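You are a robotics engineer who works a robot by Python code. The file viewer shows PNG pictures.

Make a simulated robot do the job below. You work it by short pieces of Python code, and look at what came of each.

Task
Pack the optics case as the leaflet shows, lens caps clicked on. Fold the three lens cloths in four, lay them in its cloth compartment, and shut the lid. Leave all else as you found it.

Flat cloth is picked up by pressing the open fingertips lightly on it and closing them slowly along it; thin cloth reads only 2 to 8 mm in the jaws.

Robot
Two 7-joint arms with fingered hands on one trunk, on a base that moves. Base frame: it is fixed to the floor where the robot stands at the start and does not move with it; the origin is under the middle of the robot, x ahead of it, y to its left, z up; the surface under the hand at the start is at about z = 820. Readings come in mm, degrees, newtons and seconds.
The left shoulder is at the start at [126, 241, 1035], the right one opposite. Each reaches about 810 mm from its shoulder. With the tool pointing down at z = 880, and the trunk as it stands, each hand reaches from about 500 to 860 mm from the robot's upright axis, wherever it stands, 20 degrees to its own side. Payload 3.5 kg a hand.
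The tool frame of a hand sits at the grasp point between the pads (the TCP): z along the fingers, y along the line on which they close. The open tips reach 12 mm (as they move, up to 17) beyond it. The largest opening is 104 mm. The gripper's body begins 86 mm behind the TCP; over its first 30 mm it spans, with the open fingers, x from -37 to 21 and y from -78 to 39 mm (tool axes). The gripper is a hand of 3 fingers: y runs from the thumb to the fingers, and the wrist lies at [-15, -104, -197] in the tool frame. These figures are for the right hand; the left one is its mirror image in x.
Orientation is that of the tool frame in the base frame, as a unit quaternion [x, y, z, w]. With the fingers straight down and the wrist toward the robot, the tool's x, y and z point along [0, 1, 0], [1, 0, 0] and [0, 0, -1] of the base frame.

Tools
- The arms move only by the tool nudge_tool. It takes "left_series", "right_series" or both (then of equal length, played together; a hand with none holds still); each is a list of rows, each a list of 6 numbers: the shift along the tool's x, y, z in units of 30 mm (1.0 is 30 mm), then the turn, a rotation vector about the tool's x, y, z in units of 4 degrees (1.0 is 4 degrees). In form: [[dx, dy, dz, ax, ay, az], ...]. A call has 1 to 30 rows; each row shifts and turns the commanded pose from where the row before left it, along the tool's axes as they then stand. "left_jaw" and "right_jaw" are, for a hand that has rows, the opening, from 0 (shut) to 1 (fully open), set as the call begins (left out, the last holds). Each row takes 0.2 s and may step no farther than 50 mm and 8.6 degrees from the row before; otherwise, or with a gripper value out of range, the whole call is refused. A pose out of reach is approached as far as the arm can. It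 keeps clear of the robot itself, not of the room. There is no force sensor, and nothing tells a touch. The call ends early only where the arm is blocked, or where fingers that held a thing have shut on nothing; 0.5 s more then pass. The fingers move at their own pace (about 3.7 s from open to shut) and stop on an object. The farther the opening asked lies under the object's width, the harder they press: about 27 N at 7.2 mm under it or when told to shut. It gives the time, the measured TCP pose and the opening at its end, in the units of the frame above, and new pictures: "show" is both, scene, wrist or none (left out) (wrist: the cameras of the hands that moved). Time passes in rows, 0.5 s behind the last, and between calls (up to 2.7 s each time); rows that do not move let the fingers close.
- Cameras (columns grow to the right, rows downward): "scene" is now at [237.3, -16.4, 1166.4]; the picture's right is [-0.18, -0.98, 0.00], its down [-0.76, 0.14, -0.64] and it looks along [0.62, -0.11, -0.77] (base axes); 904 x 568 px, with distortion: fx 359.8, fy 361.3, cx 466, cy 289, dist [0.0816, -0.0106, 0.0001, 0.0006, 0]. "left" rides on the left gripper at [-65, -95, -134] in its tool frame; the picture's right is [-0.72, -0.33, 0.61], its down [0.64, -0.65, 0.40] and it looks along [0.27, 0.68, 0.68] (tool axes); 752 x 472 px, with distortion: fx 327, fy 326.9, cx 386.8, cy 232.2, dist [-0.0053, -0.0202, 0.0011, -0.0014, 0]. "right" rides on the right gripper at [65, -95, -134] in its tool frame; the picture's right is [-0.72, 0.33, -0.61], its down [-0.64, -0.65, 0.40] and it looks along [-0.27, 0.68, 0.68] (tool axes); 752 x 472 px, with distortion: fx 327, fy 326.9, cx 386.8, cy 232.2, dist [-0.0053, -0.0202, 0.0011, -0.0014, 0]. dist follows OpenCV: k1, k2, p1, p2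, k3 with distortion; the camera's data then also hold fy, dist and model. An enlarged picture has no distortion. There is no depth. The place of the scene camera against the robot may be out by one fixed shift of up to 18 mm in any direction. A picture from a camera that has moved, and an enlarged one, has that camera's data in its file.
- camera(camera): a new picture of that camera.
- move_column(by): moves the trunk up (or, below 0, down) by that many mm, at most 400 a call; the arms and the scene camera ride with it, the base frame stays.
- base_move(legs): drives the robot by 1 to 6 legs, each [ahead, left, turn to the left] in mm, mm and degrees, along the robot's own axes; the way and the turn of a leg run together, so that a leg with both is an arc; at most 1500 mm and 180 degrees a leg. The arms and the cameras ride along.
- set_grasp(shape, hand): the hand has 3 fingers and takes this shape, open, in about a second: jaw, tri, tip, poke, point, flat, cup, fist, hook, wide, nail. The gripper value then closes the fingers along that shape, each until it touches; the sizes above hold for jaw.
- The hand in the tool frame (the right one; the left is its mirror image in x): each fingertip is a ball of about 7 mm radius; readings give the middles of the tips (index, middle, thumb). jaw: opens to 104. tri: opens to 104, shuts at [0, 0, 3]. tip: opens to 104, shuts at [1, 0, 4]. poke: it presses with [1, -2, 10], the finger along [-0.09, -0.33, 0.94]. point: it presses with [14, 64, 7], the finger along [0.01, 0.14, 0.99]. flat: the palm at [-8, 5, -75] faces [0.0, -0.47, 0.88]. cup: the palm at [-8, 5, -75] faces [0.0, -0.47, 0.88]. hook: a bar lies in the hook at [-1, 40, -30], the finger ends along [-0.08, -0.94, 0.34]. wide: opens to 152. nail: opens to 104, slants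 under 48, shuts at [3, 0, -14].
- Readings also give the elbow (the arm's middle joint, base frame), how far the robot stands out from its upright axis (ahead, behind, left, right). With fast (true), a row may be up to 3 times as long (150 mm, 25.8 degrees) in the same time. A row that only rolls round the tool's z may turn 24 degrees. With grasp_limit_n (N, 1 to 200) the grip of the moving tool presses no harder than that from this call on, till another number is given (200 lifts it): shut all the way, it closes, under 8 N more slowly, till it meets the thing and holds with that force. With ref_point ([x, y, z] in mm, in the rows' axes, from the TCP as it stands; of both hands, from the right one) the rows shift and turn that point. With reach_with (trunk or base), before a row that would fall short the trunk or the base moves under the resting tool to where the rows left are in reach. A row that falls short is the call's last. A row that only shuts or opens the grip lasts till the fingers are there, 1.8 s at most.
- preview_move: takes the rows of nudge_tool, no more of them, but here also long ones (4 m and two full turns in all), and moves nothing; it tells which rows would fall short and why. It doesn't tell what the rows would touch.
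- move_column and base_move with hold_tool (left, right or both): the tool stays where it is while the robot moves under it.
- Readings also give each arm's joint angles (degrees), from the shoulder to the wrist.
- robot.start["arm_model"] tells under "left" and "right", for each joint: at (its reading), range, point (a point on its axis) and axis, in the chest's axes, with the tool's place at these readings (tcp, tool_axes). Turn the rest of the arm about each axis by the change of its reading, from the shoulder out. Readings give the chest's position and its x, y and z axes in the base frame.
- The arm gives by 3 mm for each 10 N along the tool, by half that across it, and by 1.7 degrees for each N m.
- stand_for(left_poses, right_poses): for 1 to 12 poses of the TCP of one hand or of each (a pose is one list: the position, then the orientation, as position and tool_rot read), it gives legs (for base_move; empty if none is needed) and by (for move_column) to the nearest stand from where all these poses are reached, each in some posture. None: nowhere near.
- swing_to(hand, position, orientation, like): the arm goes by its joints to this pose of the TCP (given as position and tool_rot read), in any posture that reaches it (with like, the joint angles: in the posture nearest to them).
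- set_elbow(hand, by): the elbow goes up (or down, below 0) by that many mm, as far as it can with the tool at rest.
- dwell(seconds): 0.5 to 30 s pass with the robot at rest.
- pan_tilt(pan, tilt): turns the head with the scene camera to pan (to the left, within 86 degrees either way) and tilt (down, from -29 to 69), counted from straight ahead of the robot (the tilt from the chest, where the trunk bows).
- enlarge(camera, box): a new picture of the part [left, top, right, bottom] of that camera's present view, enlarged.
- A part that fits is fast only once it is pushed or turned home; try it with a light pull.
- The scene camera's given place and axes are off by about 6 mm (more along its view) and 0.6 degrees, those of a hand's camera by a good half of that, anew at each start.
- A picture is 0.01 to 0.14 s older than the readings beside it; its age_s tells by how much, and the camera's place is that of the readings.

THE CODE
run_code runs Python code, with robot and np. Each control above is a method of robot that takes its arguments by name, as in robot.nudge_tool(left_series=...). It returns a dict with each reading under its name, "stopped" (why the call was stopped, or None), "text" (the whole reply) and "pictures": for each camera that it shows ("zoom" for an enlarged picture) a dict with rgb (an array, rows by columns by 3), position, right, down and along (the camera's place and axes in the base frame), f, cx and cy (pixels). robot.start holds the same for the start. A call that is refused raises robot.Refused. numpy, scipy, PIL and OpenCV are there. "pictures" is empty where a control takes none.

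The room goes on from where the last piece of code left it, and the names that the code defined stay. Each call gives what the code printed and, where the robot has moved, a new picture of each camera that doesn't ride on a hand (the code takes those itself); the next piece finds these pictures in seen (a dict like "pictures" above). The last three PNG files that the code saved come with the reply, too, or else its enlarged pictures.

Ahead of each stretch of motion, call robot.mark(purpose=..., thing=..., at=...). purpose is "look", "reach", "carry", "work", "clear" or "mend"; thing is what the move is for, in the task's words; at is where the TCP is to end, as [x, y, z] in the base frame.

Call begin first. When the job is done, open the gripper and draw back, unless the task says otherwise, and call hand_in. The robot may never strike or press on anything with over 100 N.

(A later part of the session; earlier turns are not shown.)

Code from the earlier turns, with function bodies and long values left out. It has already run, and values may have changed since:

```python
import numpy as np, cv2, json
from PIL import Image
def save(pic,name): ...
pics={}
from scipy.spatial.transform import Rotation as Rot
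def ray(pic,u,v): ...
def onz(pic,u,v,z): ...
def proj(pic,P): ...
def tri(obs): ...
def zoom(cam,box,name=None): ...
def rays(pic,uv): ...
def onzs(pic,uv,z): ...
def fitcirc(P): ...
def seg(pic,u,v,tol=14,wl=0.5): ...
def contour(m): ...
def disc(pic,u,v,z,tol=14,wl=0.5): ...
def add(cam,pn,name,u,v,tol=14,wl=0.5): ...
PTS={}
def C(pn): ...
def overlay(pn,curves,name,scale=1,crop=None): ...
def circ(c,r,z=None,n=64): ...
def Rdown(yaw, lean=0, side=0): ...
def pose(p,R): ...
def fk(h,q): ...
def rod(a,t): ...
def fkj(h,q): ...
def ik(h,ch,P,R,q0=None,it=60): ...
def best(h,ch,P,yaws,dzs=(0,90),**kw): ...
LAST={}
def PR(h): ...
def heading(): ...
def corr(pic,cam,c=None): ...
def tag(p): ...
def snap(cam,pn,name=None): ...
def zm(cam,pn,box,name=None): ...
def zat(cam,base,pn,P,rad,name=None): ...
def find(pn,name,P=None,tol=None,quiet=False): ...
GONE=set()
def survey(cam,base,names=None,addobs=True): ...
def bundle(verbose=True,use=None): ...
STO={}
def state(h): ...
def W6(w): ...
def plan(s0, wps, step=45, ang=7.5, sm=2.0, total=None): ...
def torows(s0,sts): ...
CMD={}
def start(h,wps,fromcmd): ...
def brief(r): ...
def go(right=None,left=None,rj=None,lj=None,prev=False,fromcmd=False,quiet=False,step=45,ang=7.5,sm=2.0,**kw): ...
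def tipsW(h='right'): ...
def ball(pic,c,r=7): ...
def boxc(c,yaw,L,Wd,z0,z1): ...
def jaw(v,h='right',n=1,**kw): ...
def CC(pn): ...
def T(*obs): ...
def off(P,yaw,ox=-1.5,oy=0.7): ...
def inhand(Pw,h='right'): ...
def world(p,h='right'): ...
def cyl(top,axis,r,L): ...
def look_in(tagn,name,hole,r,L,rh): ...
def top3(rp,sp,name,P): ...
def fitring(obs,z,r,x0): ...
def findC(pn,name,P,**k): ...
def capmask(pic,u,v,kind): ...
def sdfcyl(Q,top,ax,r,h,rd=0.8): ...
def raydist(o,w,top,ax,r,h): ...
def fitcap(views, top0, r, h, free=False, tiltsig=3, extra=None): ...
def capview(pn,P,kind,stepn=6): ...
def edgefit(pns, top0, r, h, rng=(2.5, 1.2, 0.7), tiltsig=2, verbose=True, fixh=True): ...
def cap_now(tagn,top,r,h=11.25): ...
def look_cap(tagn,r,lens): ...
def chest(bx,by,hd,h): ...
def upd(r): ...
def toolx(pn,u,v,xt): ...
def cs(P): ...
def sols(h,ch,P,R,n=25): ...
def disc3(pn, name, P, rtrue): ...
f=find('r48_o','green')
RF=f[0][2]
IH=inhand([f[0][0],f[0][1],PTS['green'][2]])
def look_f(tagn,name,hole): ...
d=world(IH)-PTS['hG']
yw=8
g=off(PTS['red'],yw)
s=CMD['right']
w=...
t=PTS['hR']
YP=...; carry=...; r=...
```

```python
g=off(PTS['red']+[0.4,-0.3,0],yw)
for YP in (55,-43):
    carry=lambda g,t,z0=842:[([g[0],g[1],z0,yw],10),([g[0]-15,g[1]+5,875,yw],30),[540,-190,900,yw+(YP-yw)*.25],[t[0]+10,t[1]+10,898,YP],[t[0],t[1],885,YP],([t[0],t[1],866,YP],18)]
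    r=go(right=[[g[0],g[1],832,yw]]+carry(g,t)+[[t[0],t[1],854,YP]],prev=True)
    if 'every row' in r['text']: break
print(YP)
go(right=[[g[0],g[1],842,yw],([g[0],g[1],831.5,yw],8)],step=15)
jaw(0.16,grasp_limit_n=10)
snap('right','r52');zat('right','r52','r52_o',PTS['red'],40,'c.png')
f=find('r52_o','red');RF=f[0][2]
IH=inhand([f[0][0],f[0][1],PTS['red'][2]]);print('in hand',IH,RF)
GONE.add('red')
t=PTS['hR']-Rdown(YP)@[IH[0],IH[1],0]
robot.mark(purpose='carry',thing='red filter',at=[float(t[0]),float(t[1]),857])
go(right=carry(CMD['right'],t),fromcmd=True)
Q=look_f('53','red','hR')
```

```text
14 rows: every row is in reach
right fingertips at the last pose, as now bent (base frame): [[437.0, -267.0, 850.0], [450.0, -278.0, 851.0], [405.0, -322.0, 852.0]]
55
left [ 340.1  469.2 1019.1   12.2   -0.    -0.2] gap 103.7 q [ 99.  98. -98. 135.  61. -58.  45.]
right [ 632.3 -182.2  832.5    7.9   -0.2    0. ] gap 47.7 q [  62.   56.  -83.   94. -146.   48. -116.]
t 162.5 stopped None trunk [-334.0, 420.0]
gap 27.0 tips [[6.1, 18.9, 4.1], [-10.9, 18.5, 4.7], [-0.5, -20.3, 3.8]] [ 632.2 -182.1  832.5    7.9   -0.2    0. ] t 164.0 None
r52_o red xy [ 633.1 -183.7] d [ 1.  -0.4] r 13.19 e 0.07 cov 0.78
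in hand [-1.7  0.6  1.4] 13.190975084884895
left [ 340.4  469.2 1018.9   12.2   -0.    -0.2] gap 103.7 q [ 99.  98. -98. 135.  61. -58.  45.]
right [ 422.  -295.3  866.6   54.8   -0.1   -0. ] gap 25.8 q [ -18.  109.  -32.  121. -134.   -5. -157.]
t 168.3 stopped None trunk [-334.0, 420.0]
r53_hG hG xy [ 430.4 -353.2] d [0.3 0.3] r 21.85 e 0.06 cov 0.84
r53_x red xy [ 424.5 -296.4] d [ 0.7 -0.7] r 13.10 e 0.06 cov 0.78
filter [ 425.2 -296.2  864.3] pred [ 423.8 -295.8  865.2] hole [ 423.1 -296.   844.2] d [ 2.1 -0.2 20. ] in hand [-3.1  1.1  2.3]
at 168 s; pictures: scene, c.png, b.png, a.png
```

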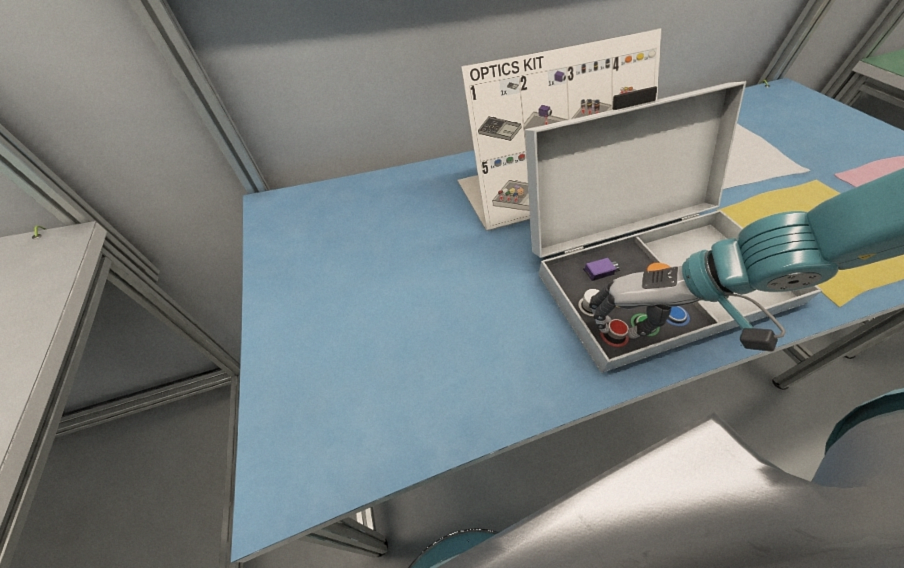

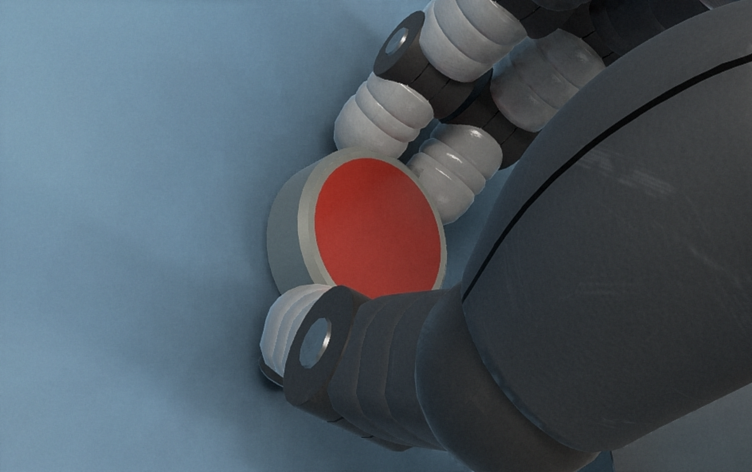

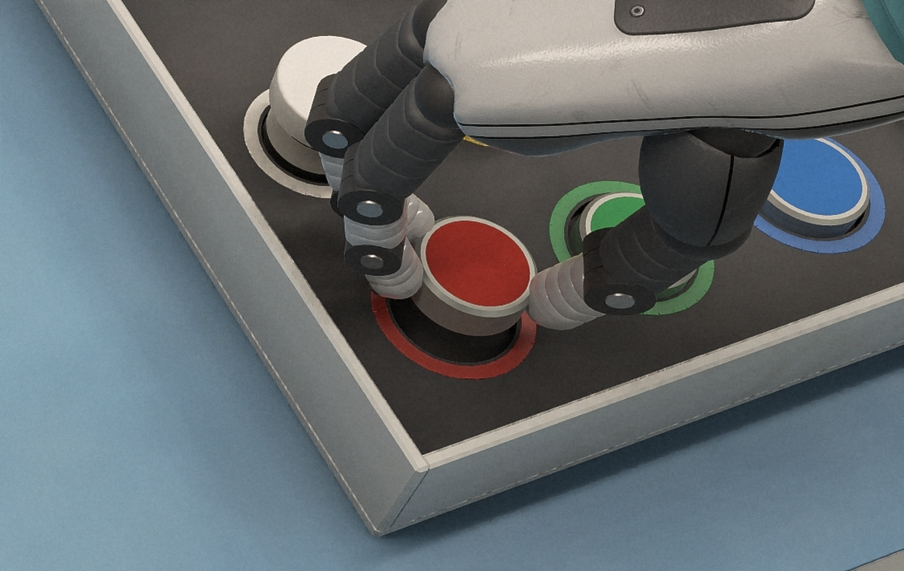

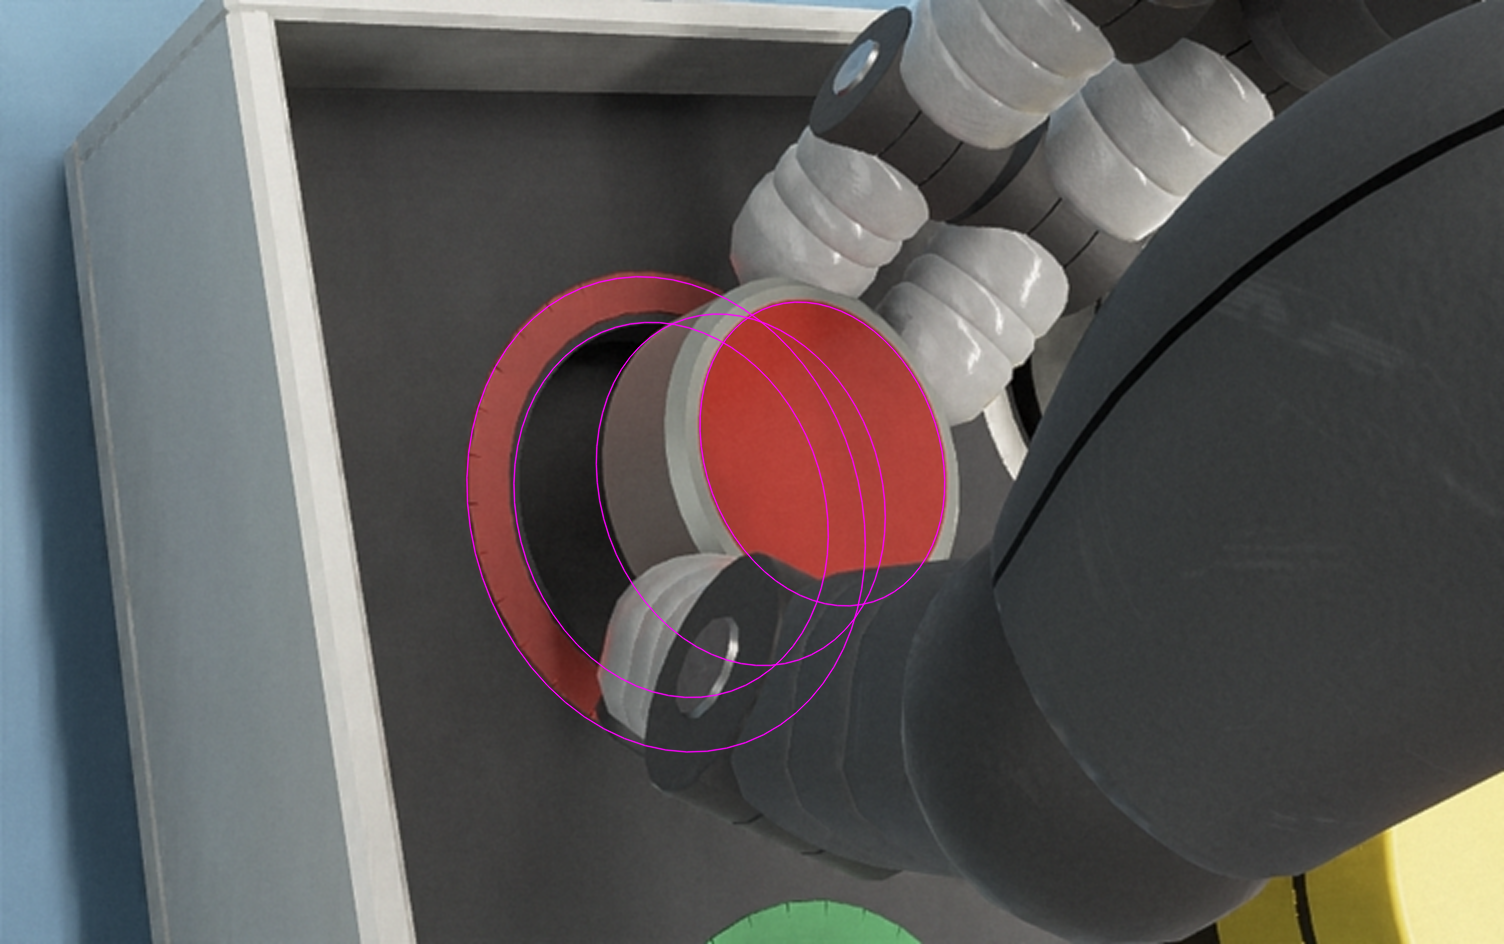

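```python
STO['s53']=STO['s39']
t3,e=top3('r53_x','s53_x','red',Q);print(t3,e)
d=(t3+Q)/2-(PTS['hR']+[0.3,0.4,0]);print(d)
s=state('right')
go(right=[[s[0]-d[0],s[1]-d[1],862,YP],[s[0]-d[0],s[1]-d[1],856.2,YP]],step=4)
dd=state('right')[:2]-(s[:2]-d[:2]);print(dd)
assert np.hypot(*dd)<1.0
robot.mark(purpose='clear',thing='red filter',at=[421,-295,920])
jaw(0.34)
snap('right','r54');zat('right','r54','r54_x',PTS['hR'],42,'a.png');snap('scene','s54');zat('scene','s54','s54_x',PTS['hR'],42,'b.png');
zm('scene','s54_c',[700,130,904,320],'c.png');
```

```text
r53_x red xy [ 425.2 -296.2] d [0. 0.] r 13.20 e 0.06 cov 0.78
s53_x red xy [ 424.7 -297.6] d [-0.5 -1.4] r 13.03 e 0.08 cov 1.00
[ 424.3 -296.5  865.4] [0.0, 0.0]
[ 1.4 -0.7 20.6]
left [ 339.9  469.3 1018.9   12.2    0.1   -0.1] gap 103.7 q [ 99.  98. -98. 135.  61. -58.  45.]
right [ 421.1 -294.5  857.4   55.2    0.1    0. ] gap 26.2 q [ -21.  107.  -30.  119. -135.   -5. -157.]
t 169.8 stopped None trunk [-334.0, 420.0]
[0.5 0.1]
gap 37.2 tips [[7.0, 23.0, 2.8], [-11.3, 22.9, 4.1], [-0.7, -27.4, 2.6]] [ 420.8 -294.4  857.2   55.2    0.1    0. ] t 171.2 None
at 171 s; pictures: scene, a.png, b.png, c.png
```

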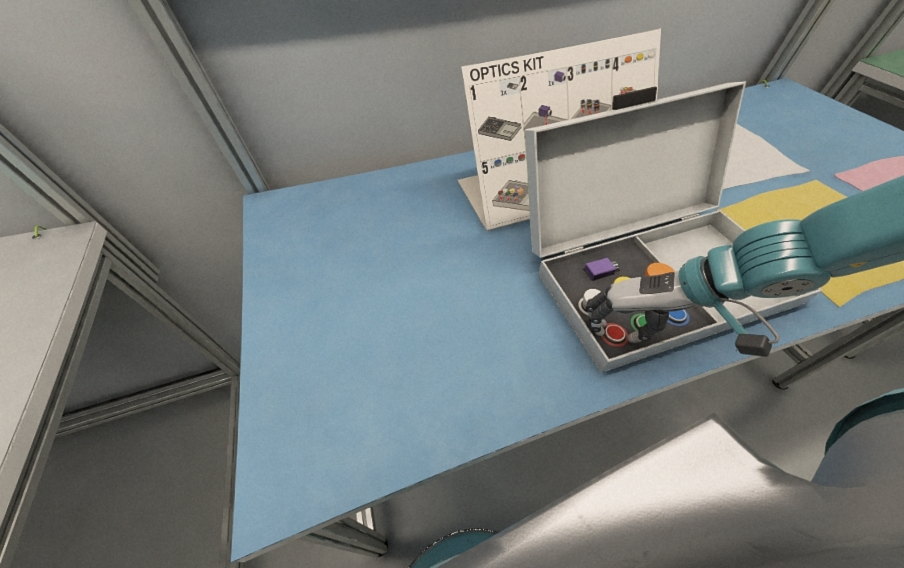

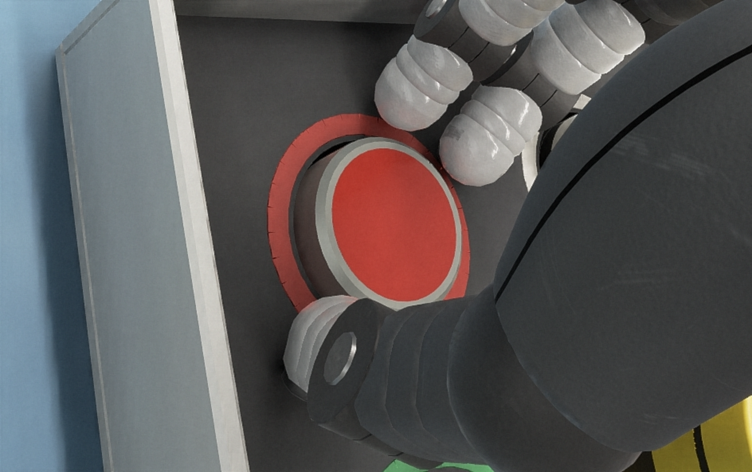

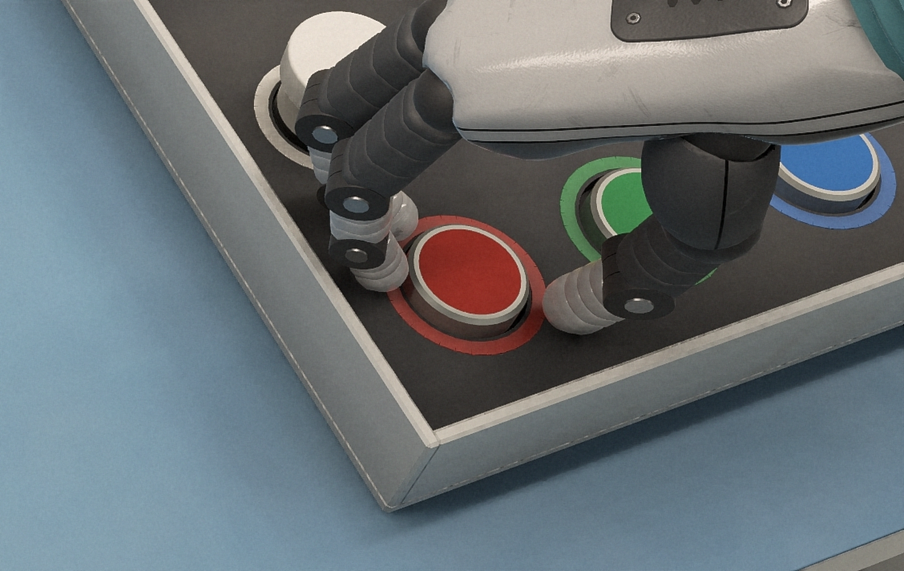

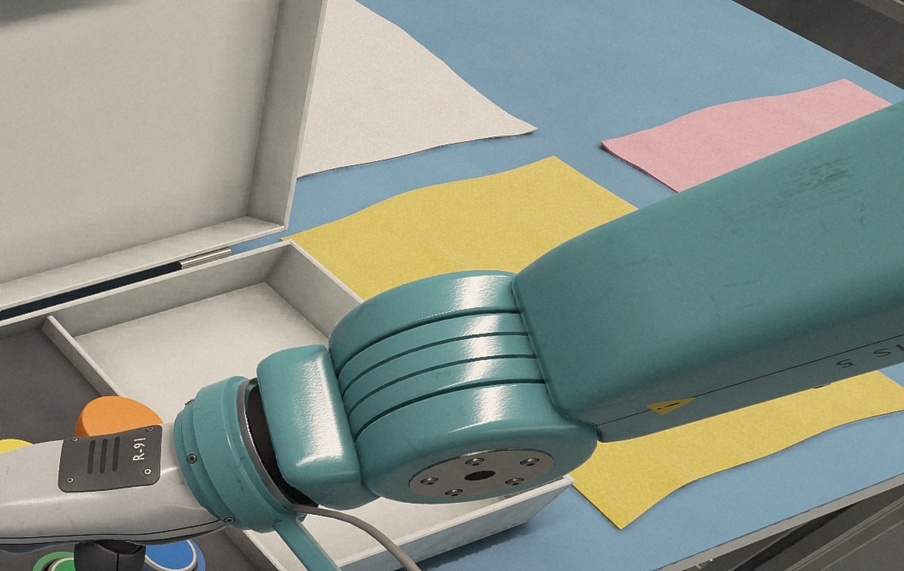

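```python
for n,(pn,u,v) in dict(yFR=('s54_c',554,156),yNL=('s54_c',622,528),yFL=('s54_c',282,238),wNR=('s54_c',537,129),pFL=('s54_c',601,144),pFR=('s54_c',845,79),yNR=('s3_cloth',682,417),yNL2=('s3_cloth',449,501),wFR=('s3_cloth',381,42),pNL=('s3_cloth',681,366),tblFR=('s2',587,157)).items():
    print(n,onz(C(pn),u,v,821))
print(T(('s54_c',554,156),('s1',592,237)))
```

```text
yFR [ 713.9 -931.4  821. ]
yNL [ 405.4 -701.1  821. ]
yFL [ 676.6 -667.7  821. ]
wNR [ 746.4 -944.9  821. ]
pFL [ 718.5 -978.6  821. ]
pFR [  747.2 -1243.2   821. ]
yNR [ 445.  -965.1  821. ]
yNL2 [ 405.4 -700.1  821. ]
wFR [1015.4 -924.1  821. ]
pNL [ 501.  -999.1  821. ]
tblFR [ 1172.5 -1204.6   821. ]
(array([ 738.1, -969.4,  798.4]), [2.0, 2.0])
at 171 s; pictures: none, as the robot has not moved
```

```python
qR0=[85,60,-105,110,-135,55,-115];qL0=[90,60,-100,115,50,-65,60]
def chk(h,ch,P,yaw,dzs=(0,100)):
    q=qR0 if h=='right' else qL0;ms=[]
    for dz in dzs:
        q,e,m,el=ik(h,ch,np.add(P,[0,0,dz]),Rdown(yaw),q,it=40);ms.append(m if e<2 else -e)
    return round(min(ms))
TG=[('left','yNL',[440,-725,833]),('left','yFL',[650,-695,833]),('left','wNL',[760,-700,833]),('left','comp',[520,-540,850]),('left','yFR',[680,-905,833]),('right','yNR',[470,-935,833]),('right','yFR',[680,-905,833]),('right','wNR',[780,-915,833]),('right','mid-left',[570,-715,833])]
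for stn in [(45,-888,8,200),(90,-880,8,200),(90,-880,8,130),(60,-885,8,130)]:
    ch=chest(*stn);print(stn)
    for h,n,P in TG:
        sg=1 if h=='right' else -1
        print('   ',h,n,[(8+sg*y,chk(h,ch,P,8+sg*y)) for y in(0,20,45,90)])
print(onz(C('s2'),807,213,820),onz(C('s2'),635,142,820))
```

```text
(45, -888, 8, 200)
    left yNL [(8, 15), (-12, 14), (-37, 19), (-82, 36)]
    left yFL [(8, 40), (-12, 43), (-37, 41), (-82, -1254)]
    left wNL [(8, -1360), (-12, -113), (-37, -1695), (-82, -848)]
    left comp [(8, 32), (-12, 37), (-37, 47), (-82, 34)]
    left yFR [(8, -142), (-12, -41), (-37, -80), (-82, -540)]
    right yNR [(8, 4), (28, 2), (53, 17), (98, -229)]
    right yFR [(8, 30), (28, 37), (53, -122), (98, -494)]
    right wNR [(8, -515), (28, -173), (53, -344), (98, -550)]
    right mid-left [(8, 10), (28, 17), (53, 20), (98, -353)]
(90, -880, 8, 200)
    left yNL [(8, 6), (-12, 5), (-37, 9), (-82, 25)]
    left yFL [(8, 41), (-12, 50), (-37, 50), (-82, 22)]
    left wNL [(8, -3), (-12, -1355), (-37, -1565), (-82, -813)]
    left comp [(8, 21), (-12, 26), (-37, 35), (-82, 38)]
    left yFR [(8, 2), (-12, 10), (-37, 12), (-82, -113)]
    right yNR [(8, 1), (28, -28), (53, 9), (98, -186)]
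    right yFR [(8, 22), (28, 29), (53, -19), (98, -426)]
    right wNR [(8, 31), (28, 1), (53, -227), (98, -506)]
    right mid-left [(8, 14), (28, 20), (53, 25), (98, -301)]
(90, -880, 8, 130)
    left yNL [(8, -17), (-12, -31), (-37, 1), (-82, 17)]
    left yFL [(8, 36), (-12, 45), (-37, 52), (-82, 37)]
    left wNL [(8, 33), (-12, 36), (-37, 32), (-82, -187)]
    left comp [(8, 14), (-12, 18), (-37, 28), (-82, 36)]
    left yFR [(8, 12), (-12, 18), (-37, 22), (-82, -446)]
    right yNR [(8, -20), (28, -33), (53, 1), (98, -141)]
    right yFR [(8, 26), (28, 32), (53, 5), (98, -372)]
    right wNR [(8, 41), (28, 22), (53, -152), (98, -406)]
    right mid-left [(8, 16), (28, 23), (53, 29), (98, -190)]
(60, -885, 8, 130)
    left yNL [(8, 4), (-12, 3), (-37, 7), (-82, 24)]
    left yFL [(8, 38), (-12, 48), (-37, 53), (-82, 34)]
    left wNL [(8, 24), (-12, 26), (-37, -61), (-82, -542)]
    left comp [(8, 21), (-12, 25), (-37, 35), (-82, 33)]
    left yFR [(8, 7), (-12, 14), (-37, 16), (-82, -193)]
    right yNR [(8, 4), (28, 3), (53, 7), (98, -169)]
    right yFR [(8, 30), (28, 38), (53, -17), (98, -420)]
    right wNR [(8, 35), (28, 7), (53, -214), (98, -427)]
    right mid-left [(8, 16), (28, 22), (53, 27), (98, -240)]
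[  498.  -1544.6   820. ] [ 1173.3 -1477.2   820. ]
at 171 s; pictures: none, as the robot has not moved
```

```python
s=CMD['right']
w=[([s[0],s[1],900,55],20),[500,-300,985,30]]
r=go(right=w,prev=True,fromcmd=True)
assert 'every row' in r['text']
go(right=w,fromcmd=True,rj=0.5)
snap('scene','s55');zat('scene','s55','s55_x',PTS['hY']+[-10,0,10],90,'a.png')
def drive(x,y,hd):
    cp=np.array(LAST['chest position']);ax=np.array(LAST['chest axes']);h0=heading()
    b=cp[:2]-360*ax[2][:2]
    d=np.array([x,y])-b;a=np.radians((h0+hd)/2);tn=np.radians(hd-h0);k=1 if abs(tn)<1e-3 else (tn/2)/np.sin(tn/2)
    return [float(k*(d[0]*np.cos(a)+d[1]*np.sin(a))),float(k*(-d[0]*np.sin(a)+d[1]*np.cos(a))),float(hd-h0)]
leg=drive(52,-886,8);print(leg)
robot.mark(purpose='reach',thing='yellow lens cloth',at=[490,-1230,985])
r=upd(robot.base_move(legs=[leg]));brief(r);print(LAST['robot x, y, heading'])
r=upd(robot.pan_tilt(pan=0,tilt=50));CMD.clear()
snap('scene','s56');
```

```text
8 rows: every row is in reach
right fingertips at the last pose, as now bent (base frame): [[517.0, -283.0, 982.0], [525.0, -298.0, 981.0], [477.0, -314.0, 983.0]]
left [ 340.3  469.2 1019.    12.2   -0.    -0.2] gap 103.7 q [ 99.  98. -98. 135.  61. -58.  45.]
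right [ 500.2 -300.   985.4   30.3   -0.3    0.1] gap 52.4 q [  -3.  124.  -29.  125. -114.    5. -139.]
t 173.3 stopped None trunk [-334.0, 420.0]
[-147.84598563658014, -888.1649272643608, -4.21560367826925]
left [ 380.9 -453.7 1019.3    7.9   -0.     0. ] gap 103.7 q [ 99.  98. -98. 135.  61. -58.  45.]
right [  480.9 -1232.9   984.8    26.     -0.2     0.1] gap 52.4 q [  -3.  124.  -30.  125. -115.    5. -139.]
t 177.9 stopped None trunk [-334.0, 420.0]
[45.5, -886.9, 7.8]
at 179 s; pictures: scene, a.png
```

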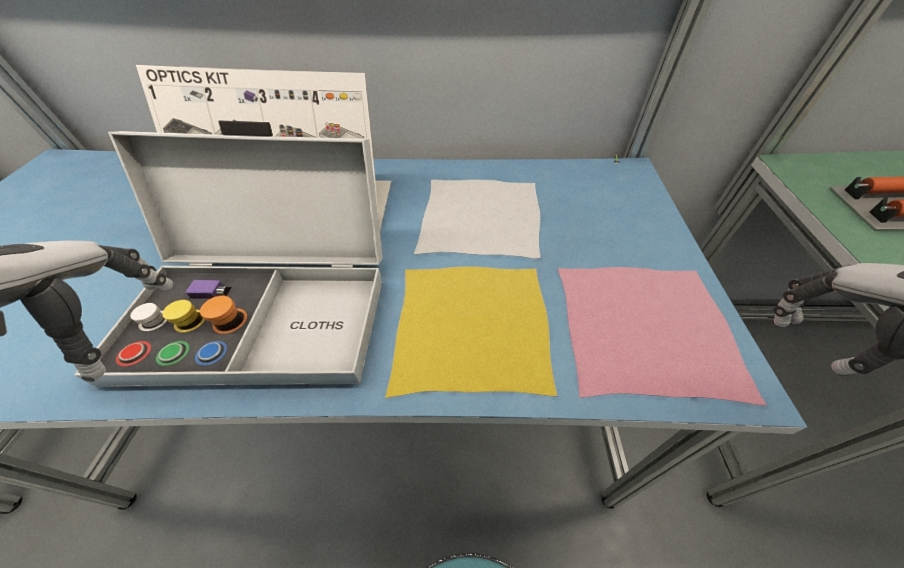

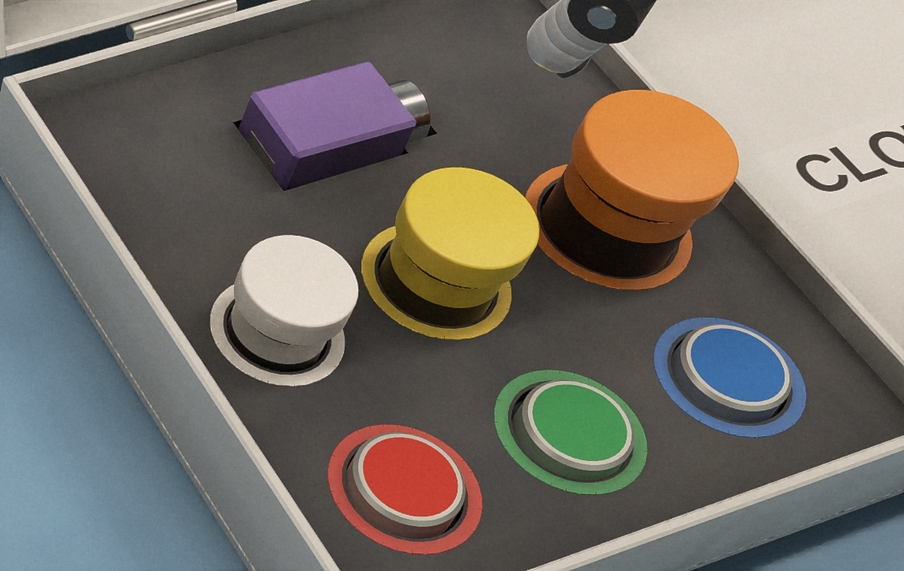

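```python
survey('scene','s56',['hR','hG','hB'],addobs=False)
TH=7.0;O2=np.array([45.5,-887.0,0]);R2=Rot.from_euler('z',TH,degrees=True).as_matrix()
def TW(u,v,z=820): return O2+R2@np.array([u,v,z],float)
def FT(P): return (np.asarray(P,float)-O2)@R2
def SW(u,v,z,yaw=0,lean=0,side=0): return list(TW(u,v,z))+[yaw+TH,lean,side]
def ST(h): s=state(h);return np.r_[FT(s[:3]),s[3]-TH,s[4:]]
def topdown(pn,name,ur=(330,1000),vr=(460,-440),z=821,sc=1.5,grid=50,marks=()):
    pic=C(pn) if isinstance(pn,str) else pn
    us=np.arange(ur[1],ur[0],-1/sc);vs=np.arange(vr[0],vr[1],-1/sc)
    U,V=np.meshgrid(us,vs,indexing='ij');P=O2+np.stack([U,V,np.full_like(U,z)],-1).reshape(-1,3)@R2.T
    uv=proj(pic,P).reshape(*U.shape,2).astype(np.float32)
    im=cv2.remap(np.asarray(pic['rgb']).astype(np.uint8),uv[...,0],uv[...,1],cv2.INTER_CUBIC);raw=im.copy()
    ov=im.copy()
    for u in range(int(np.ceil(ur[0]/grid))*grid,ur[1],grid):
        y=int(round((ur[1]-u)*sc));cv2.line(ov,(0,y),(im.shape[1],y),(0,0,0),1)
    for v in range(int(np.ceil(vr[1]/grid))*grid,vr[0],grid):
        x=int(round((vr[0]-v)*sc));cv2.line(ov,(x,0),(x,im.shape[0]),(0,0,0),1)
    im=cv2.addWeighted(ov,.25,im,.75,0)
    for u in range(int(np.ceil(ur[0]/grid))*grid,ur[1],grid): cv2.putText(im,str(u),(2,int((ur[1]-u)*sc)-2),0,.45,(255,0,0),1,cv2.LINE_AA)
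    for v in range(int(np.ceil(vr[1]/grid))*grid,vr[0],grid): cv2.putText(im,str(v),(int((vr[0]-v)*sc)+2,12),0,.45,(255,0,0),1,cv2.LINE_AA)
    for m in marks: cv2.circle(im,(int((vr[0]-m[1])*sc),int((ur[1]-m[0])*sc)),4,(255,0,255),-1)
    if name: Image.fromarray(im).save(name)
    return raw
zm('scene','s56_c',[340,160,800,430],'b.png')
topdown('s56','a.png')
S=C('s56')
for n,pp in dict(y=[(386,397),(558,396),(537,268),(405,269)],p=[(580,396),(767,405),(696,271),(558,268)],w=[(415,252),(540,258),(535,183),(431,180)]).items():
    print(n,[FT(onz(S,*p,821))[:2] for p in pp])
print('comp',[FT(onz(S,*p,857.5))[:2] for p in [(227,372),(358,375),(381,269),(277,270)]])
print(ST('left'),ST('right'))
```

```text
s56_hR hR xy [ 419.3 -299. ] d [-3.8 -3. ] r 21.89 e 0.07 cov 0.94
s56_hG hG xy [ 426.4 -356.4] d [-3.8 -2.9] r 21.84 e 0.07 cov 1.00
s56_hB hB xy [ 433.4 -413.9] d [-3.8 -2.9] r 21.99 e 0.08 cov 1.00
y [array([377. , 137.6]), array([ 381.9, -132.3]), array([ 655.6, -131.1]), array([650.6, 141.9])]
p [array([ 382.8, -166.3]), array([ 378.3, -436.1]), array([ 648.6, -441.9]), array([ 655.9, -174. ])]
w [array([700.5, 126.3]), array([ 684.5, -140.5]), array([ 953.9, -158.2]), array([966.8, 111.5])]
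comp [array([401.9, 373.2]), array([395.8, 177. ]), array([616.1, 178.9]), array([611.1, 373.4])]
[ 385.8  390.3 1019.     0.9   -0.    -0.2] [ 390.1 -395.4  985.1   19.    -0.2    0.1]
at 179 s; pictures: b.png, a.png
```

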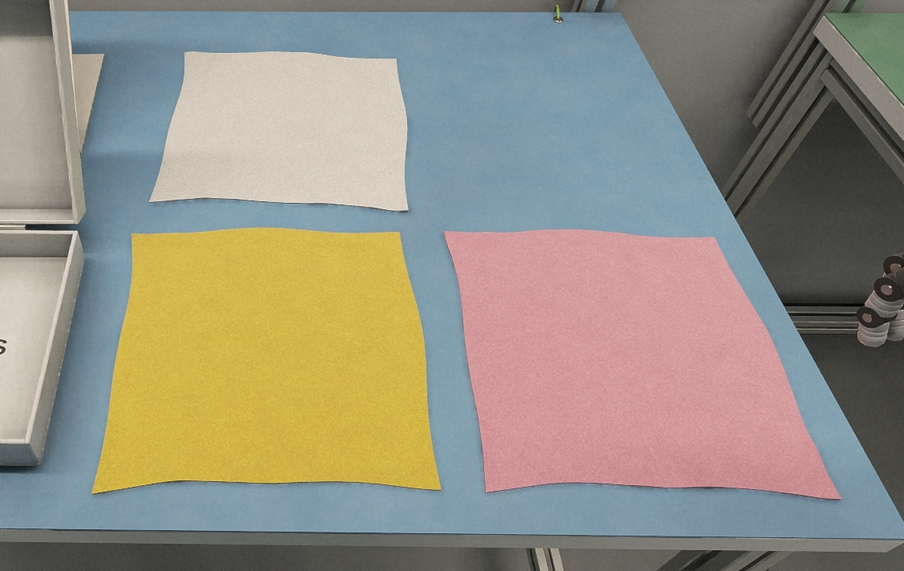

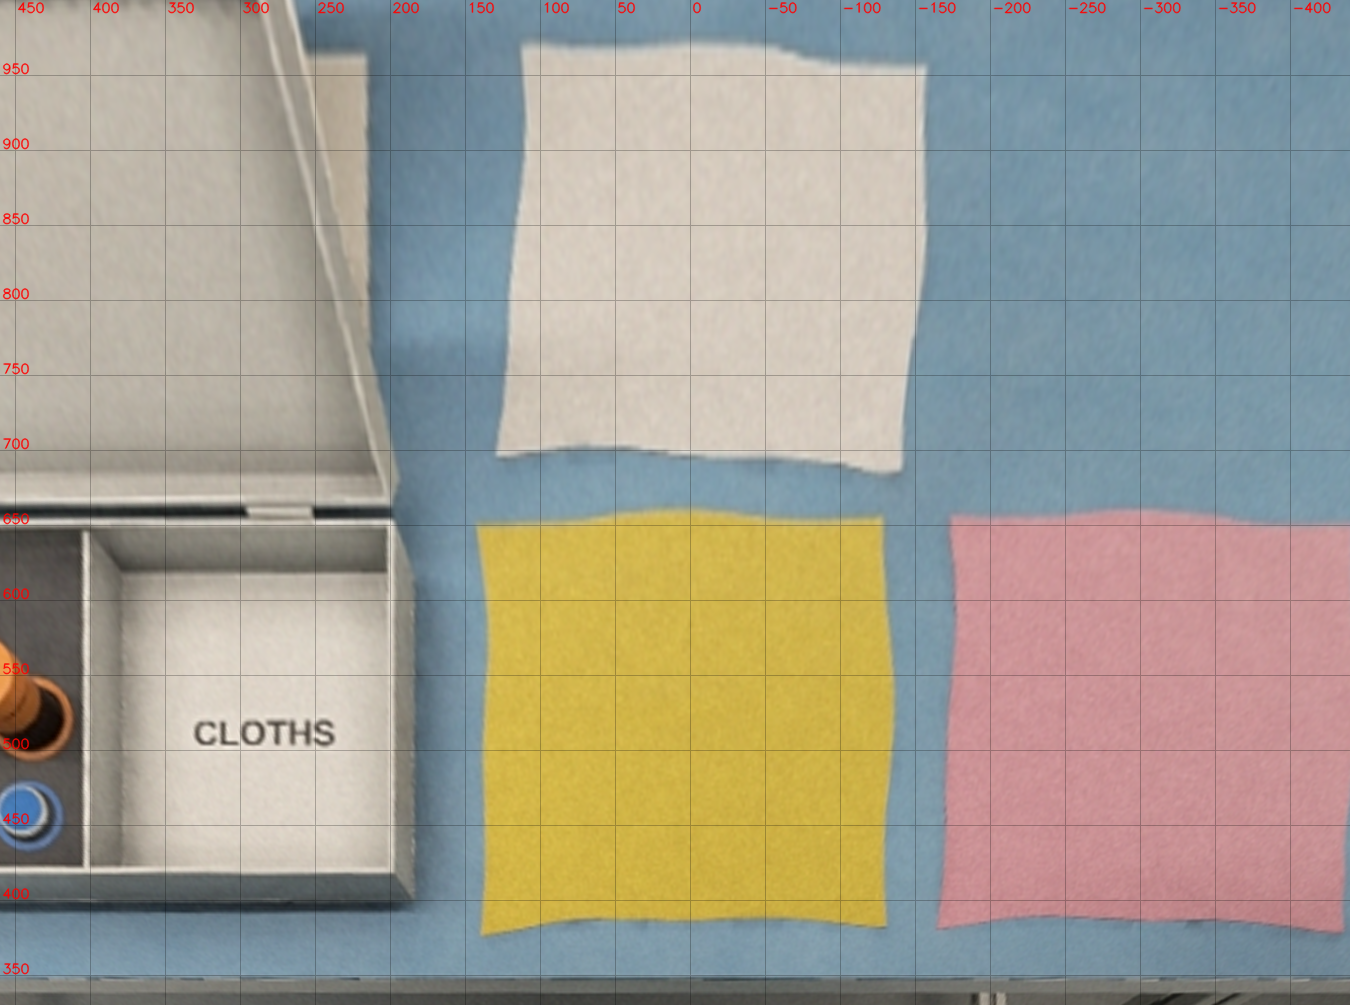

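```python
vL,vR=118,-112
def two(seq,vL,vR,yl=0,yr=0,duL=0,duR=0):
    L=[];R=[]
    for it in seq:
        st=None
        if isinstance(it,tuple): it,st=it
        u,z=it[:2];ln=it[2] if len(it)>2 else 0
        a,b=SW(u+duL,vL,z,yl,ln),SW(u+duR,vR,z,yr,ln)
        L.append((a,st) if st else a);R.append((b,st) if st else b)
    return dict(left=L,right=R)
r=go(**two([[430,900],([423,850],25)],vL,vR),prev=True)
r=go(**two([[430,900],[423,830],[517,897],[590,838],[660,838]],vL,vR),prev=True)
r=go(**two([[430,900],[423,830],[517,897],[590,838],[660,838]],vL,vR,-10,10),prev=True)
```

```text
11 rows: every row is in reach
left fingertips at the last pose, as now bent (base frame): [[509.0, -717.0, 846.0], [508.0, -700.0, 845.0], [392.0, -725.0, 847.0]]
right fingertips at the last pose, as now bent (base frame): [[511.0, -937.0, 846.0], [512.0, -954.0, 846.0], [445.0, -951.0, 847.0]]
17 rows: every row is in reach
left fingertips at the last pose, as now bent (base frame): [[744.0, -689.0, 835.0], [743.0, -672.0, 834.0], [627.0, -697.0, 836.0]]
right fingertips at the last pose, as now bent (base frame): [[747.0, -908.0, 834.0], [748.0, -925.0, 834.0], [681.0, -922.0, 835.0]]
17 rows: every row is in reach
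left fingertips at the last pose, as now bent (base frame): [[744.0, -699.0, 835.0], [746.0, -682.0, 834.0], [627.0, -687.0, 836.0]]
right fingertips at the last pose, as now bent (base frame): [[744.0, -903.0, 834.0], [748.0, -919.0, 834.0], [682.0, -928.0, 835.0]]
at 179 s; pictures: scene
```

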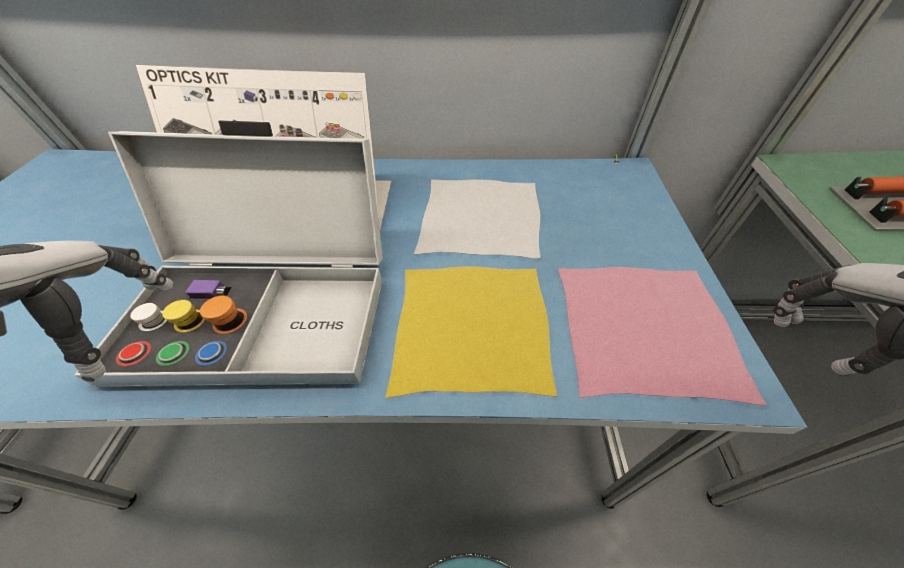

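```python
robot.mark(purpose='reach',thing='yellow lens cloth',at=[float(a) for a in TW(423,vR,832)])
go(**two([[428,905],([423,846],25)],vL,vR),rj=0.38,lj=0.38,step=35)
print(ST('left'),ST('right'),LAST['left_fingertips'],LAST['right_fingertips'])
snap('scene','s57');snap('left','l57','a.png');snap('right','r57','b.png');
```

```text
left [ 450.5 -718.2  845.8    6.9   -0.1    0.2] gap 37.6 q [  75.   35. -108.  119.   21.  -78.  100.]
right [ 479.  -946.3  846.2    6.9    0.2   -0. ] gap 39.5 q [  59.   39.  -90.  120. -164.   82.  -91.]
t 182.6 stopped None trunk [-334.0, 420.0]
[422.6 118.2 845.8  -0.1  -0.1   0.2] [ 423.  -111.7  846.2   -0.1    0.2   -0. ] [[-5.4, 25.8, 4.4], [10.5, 26.1, 4.1], [-0.1, -28.4, 2.9]] [[6.4, 26.8, 4.0], [-10.9, 26.3, 4.0], [0.5, -29.3, 2.7]]
at 183 s; pictures: scene, a.png, b.png
```

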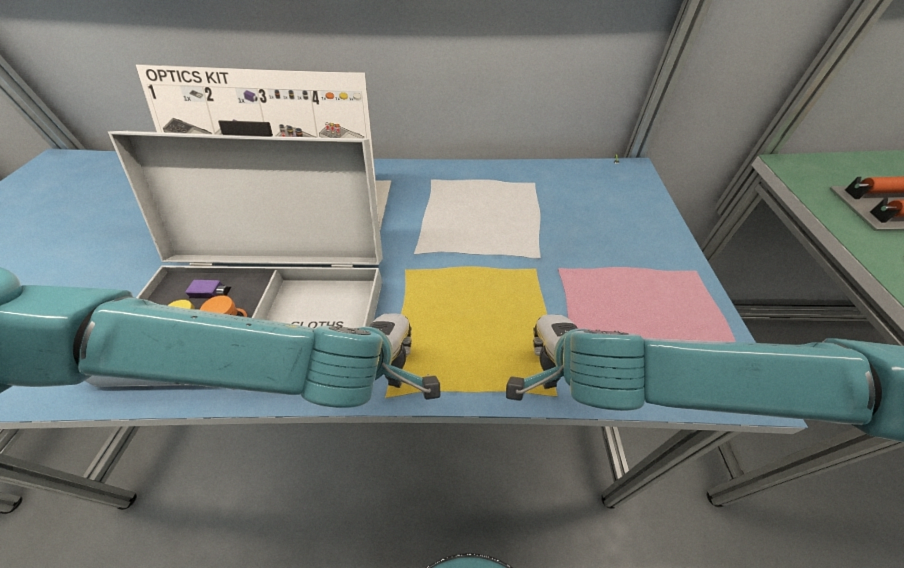

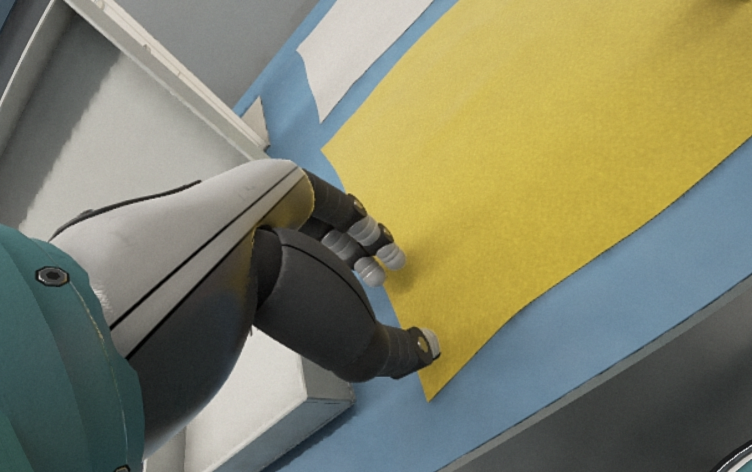

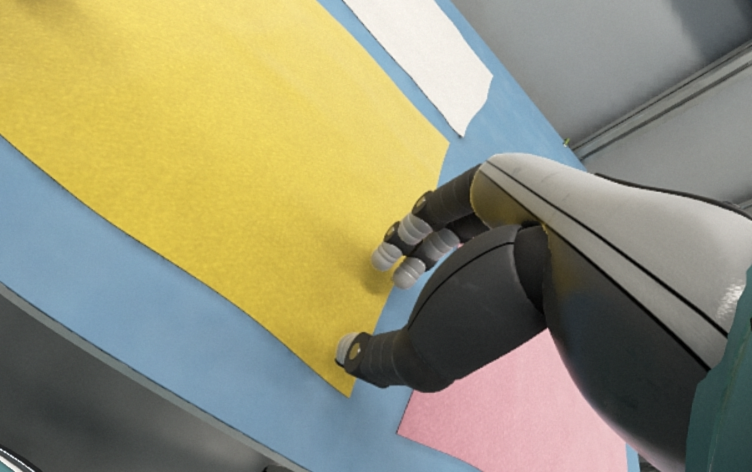

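```python
print(FT(onz(C('l57'),429,402,821)),FT(onz(C('l57'),321,149,821)),FT(onz(C('r57'),349,397,821)),FT(onz(C('r57'),450,143,821)))
r=go(**two([[423,838],([423,831.5],4)],vL,vR),step=8)
print(ST('left'),ST('right'))
def jaws(lv=None,rv=None,n=1,**kw):
    a={}
    if lv is not None: a.update(left_series=[[0]*6]*n,left_jaw=float(lv))
    if rv is not None: a.update(right_series=[[0]*6]*n,right_jaw=float(rv))
    r=upd(robot.nudge_tool(**a,**kw))
    for h,v in(('left',lv),('right',rv)):
        if v is not None: print(h,'gap',LAST[h+'_finger_gap'],'tips',LAST[h+'_fingertips'],ST(h))
    print('t',r['clock'],r['stopped']);return r
jaws(0,0,grasp_limit_n=20)
def handviews(tagn,rad=60,hs=('left','right')):
    for h,nm in zip(hs,'ab'):
        snap(h,h[0]+tagn);zat(h,h[0]+tagn,h[0]+tagn+'_x',world([0,0,8],h),rad,nm+'.png')
handviews('58')
```

```text
[377.1 139.1 821. ] [652.8 142.  821. ] [ 384.4 -129.4  821. ] [ 656.8 -127.7  821. ]
left [ 451.1 -718.4  832.6    6.9    0.     0.2] gap 38.2 q [  73.   34. -108.  117.   20.  -76.  100.]
right [ 479.4 -946.9  833.1    7.     0.2   -0. ] gap 39.7 q [  63.   38.  -96.  118. -164.   80.  -87.]
t 184.0 stopped None trunk [-334.0, 420.0]
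[423.1 117.9 832.6  -0.1   0.    0.2] [ 423.4 -112.3  833.1   -0.     0.2   -0. ]
left gap 0.0 tips [[-5.9, -3.0, 1.8], [9.4, -3.9, 2.5], [1.1, -9.8, 2.5]] [422.9 118.1 831.3  -0.1  -0.1   0.1]
right gap 0.0 tips [[5.1, -2.5, 2.8], [-11.1, -4.0, 1.5], [-0.1, -13.2, 1.8]] [ 423.5 -111.4  832.7    0.1    0.     0.2]
t 186.8 None
at 187 s; pictures: scene, a.png, b.png
```

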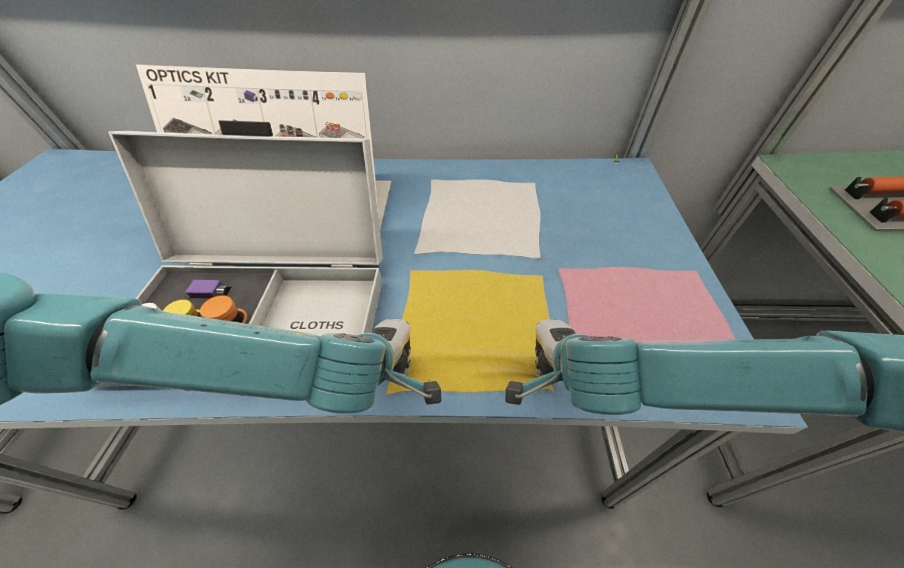

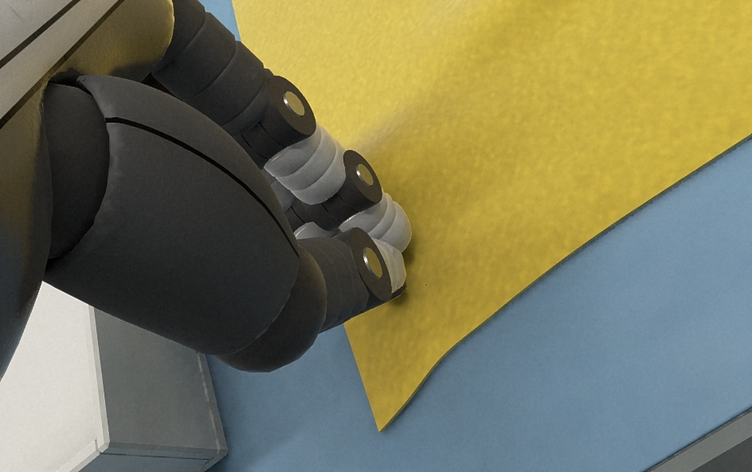

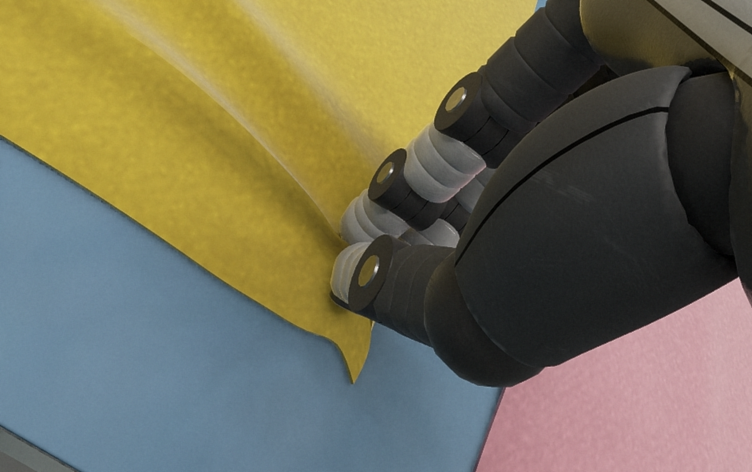

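```python
zat('right','r58','r58_y',world([0,-5,8],'right'),30,'a.png');zat('left','l58','l58_y',world([0,-5,8],'left'),30,'b.png')
snap('scene','s58');zm('scene','s58_c',[360,250,600,410],'c.png');
```

```text
at 187 s; pictures: a.png, b.png, c.png
```

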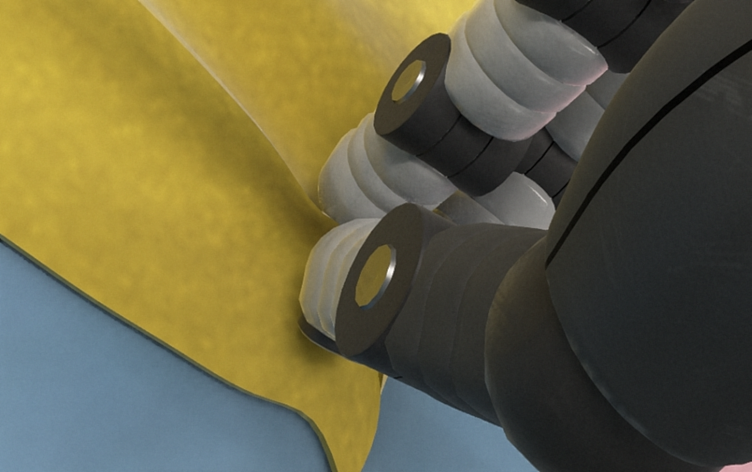

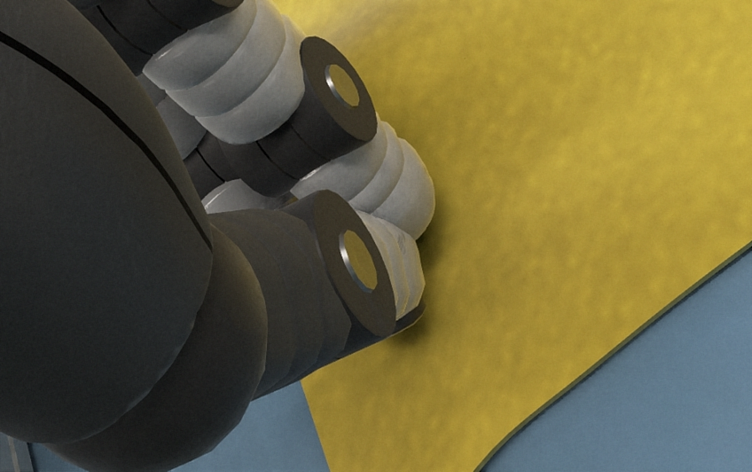

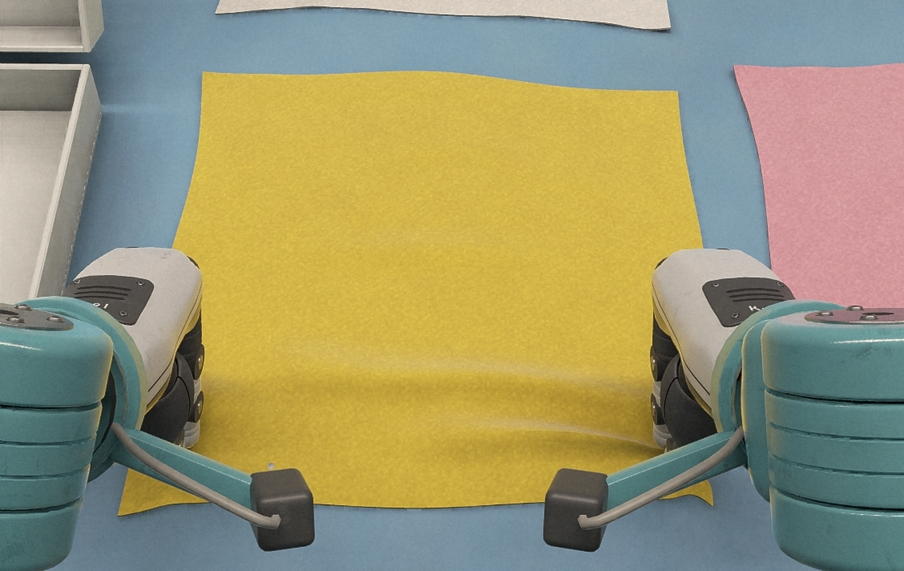

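```python
robot.mark(purpose='mend',thing='yellow lens cloth',at=[float(a) for a in TW(429,vL,830)])
go(left=[SW(423,vL,840),SW(429,vL,842)],right=[SW(423,vR,848)],lj=0.5,step=4,fromcmd=True)
print(LAST['left_fingertips'],LAST['right_fingertips'])
handviews('59',45)
snap('scene','s59');zm('scene','s59_c',[360,250,600,410],'c.png');
```

```text
left [ 456.8 -718.   841.2    6.9   -0.1    0.1] gap 52.4 q [  74.   34. -107.  117.   21.  -77.   99.]
right [ 479.5 -946.9  848.3    7.     0.     0.2] gap 0.0 q [  64.   39.  -96.  121. -162.   81.  -88.]
t 189.2 stopped None trunk [-334.0, 420.0]
[[-6.4, 33.0, 3.8], [11.6, 32.8, 3.5], [-0.2, -35.0, 2.3]] [[5.9, -2.5, 2.8], [-12.2, -5.0, 2.4], [-0.6, -13.1, 2.3]]
at 189 s; pictures: scene, a.png, b.png, c.png
```

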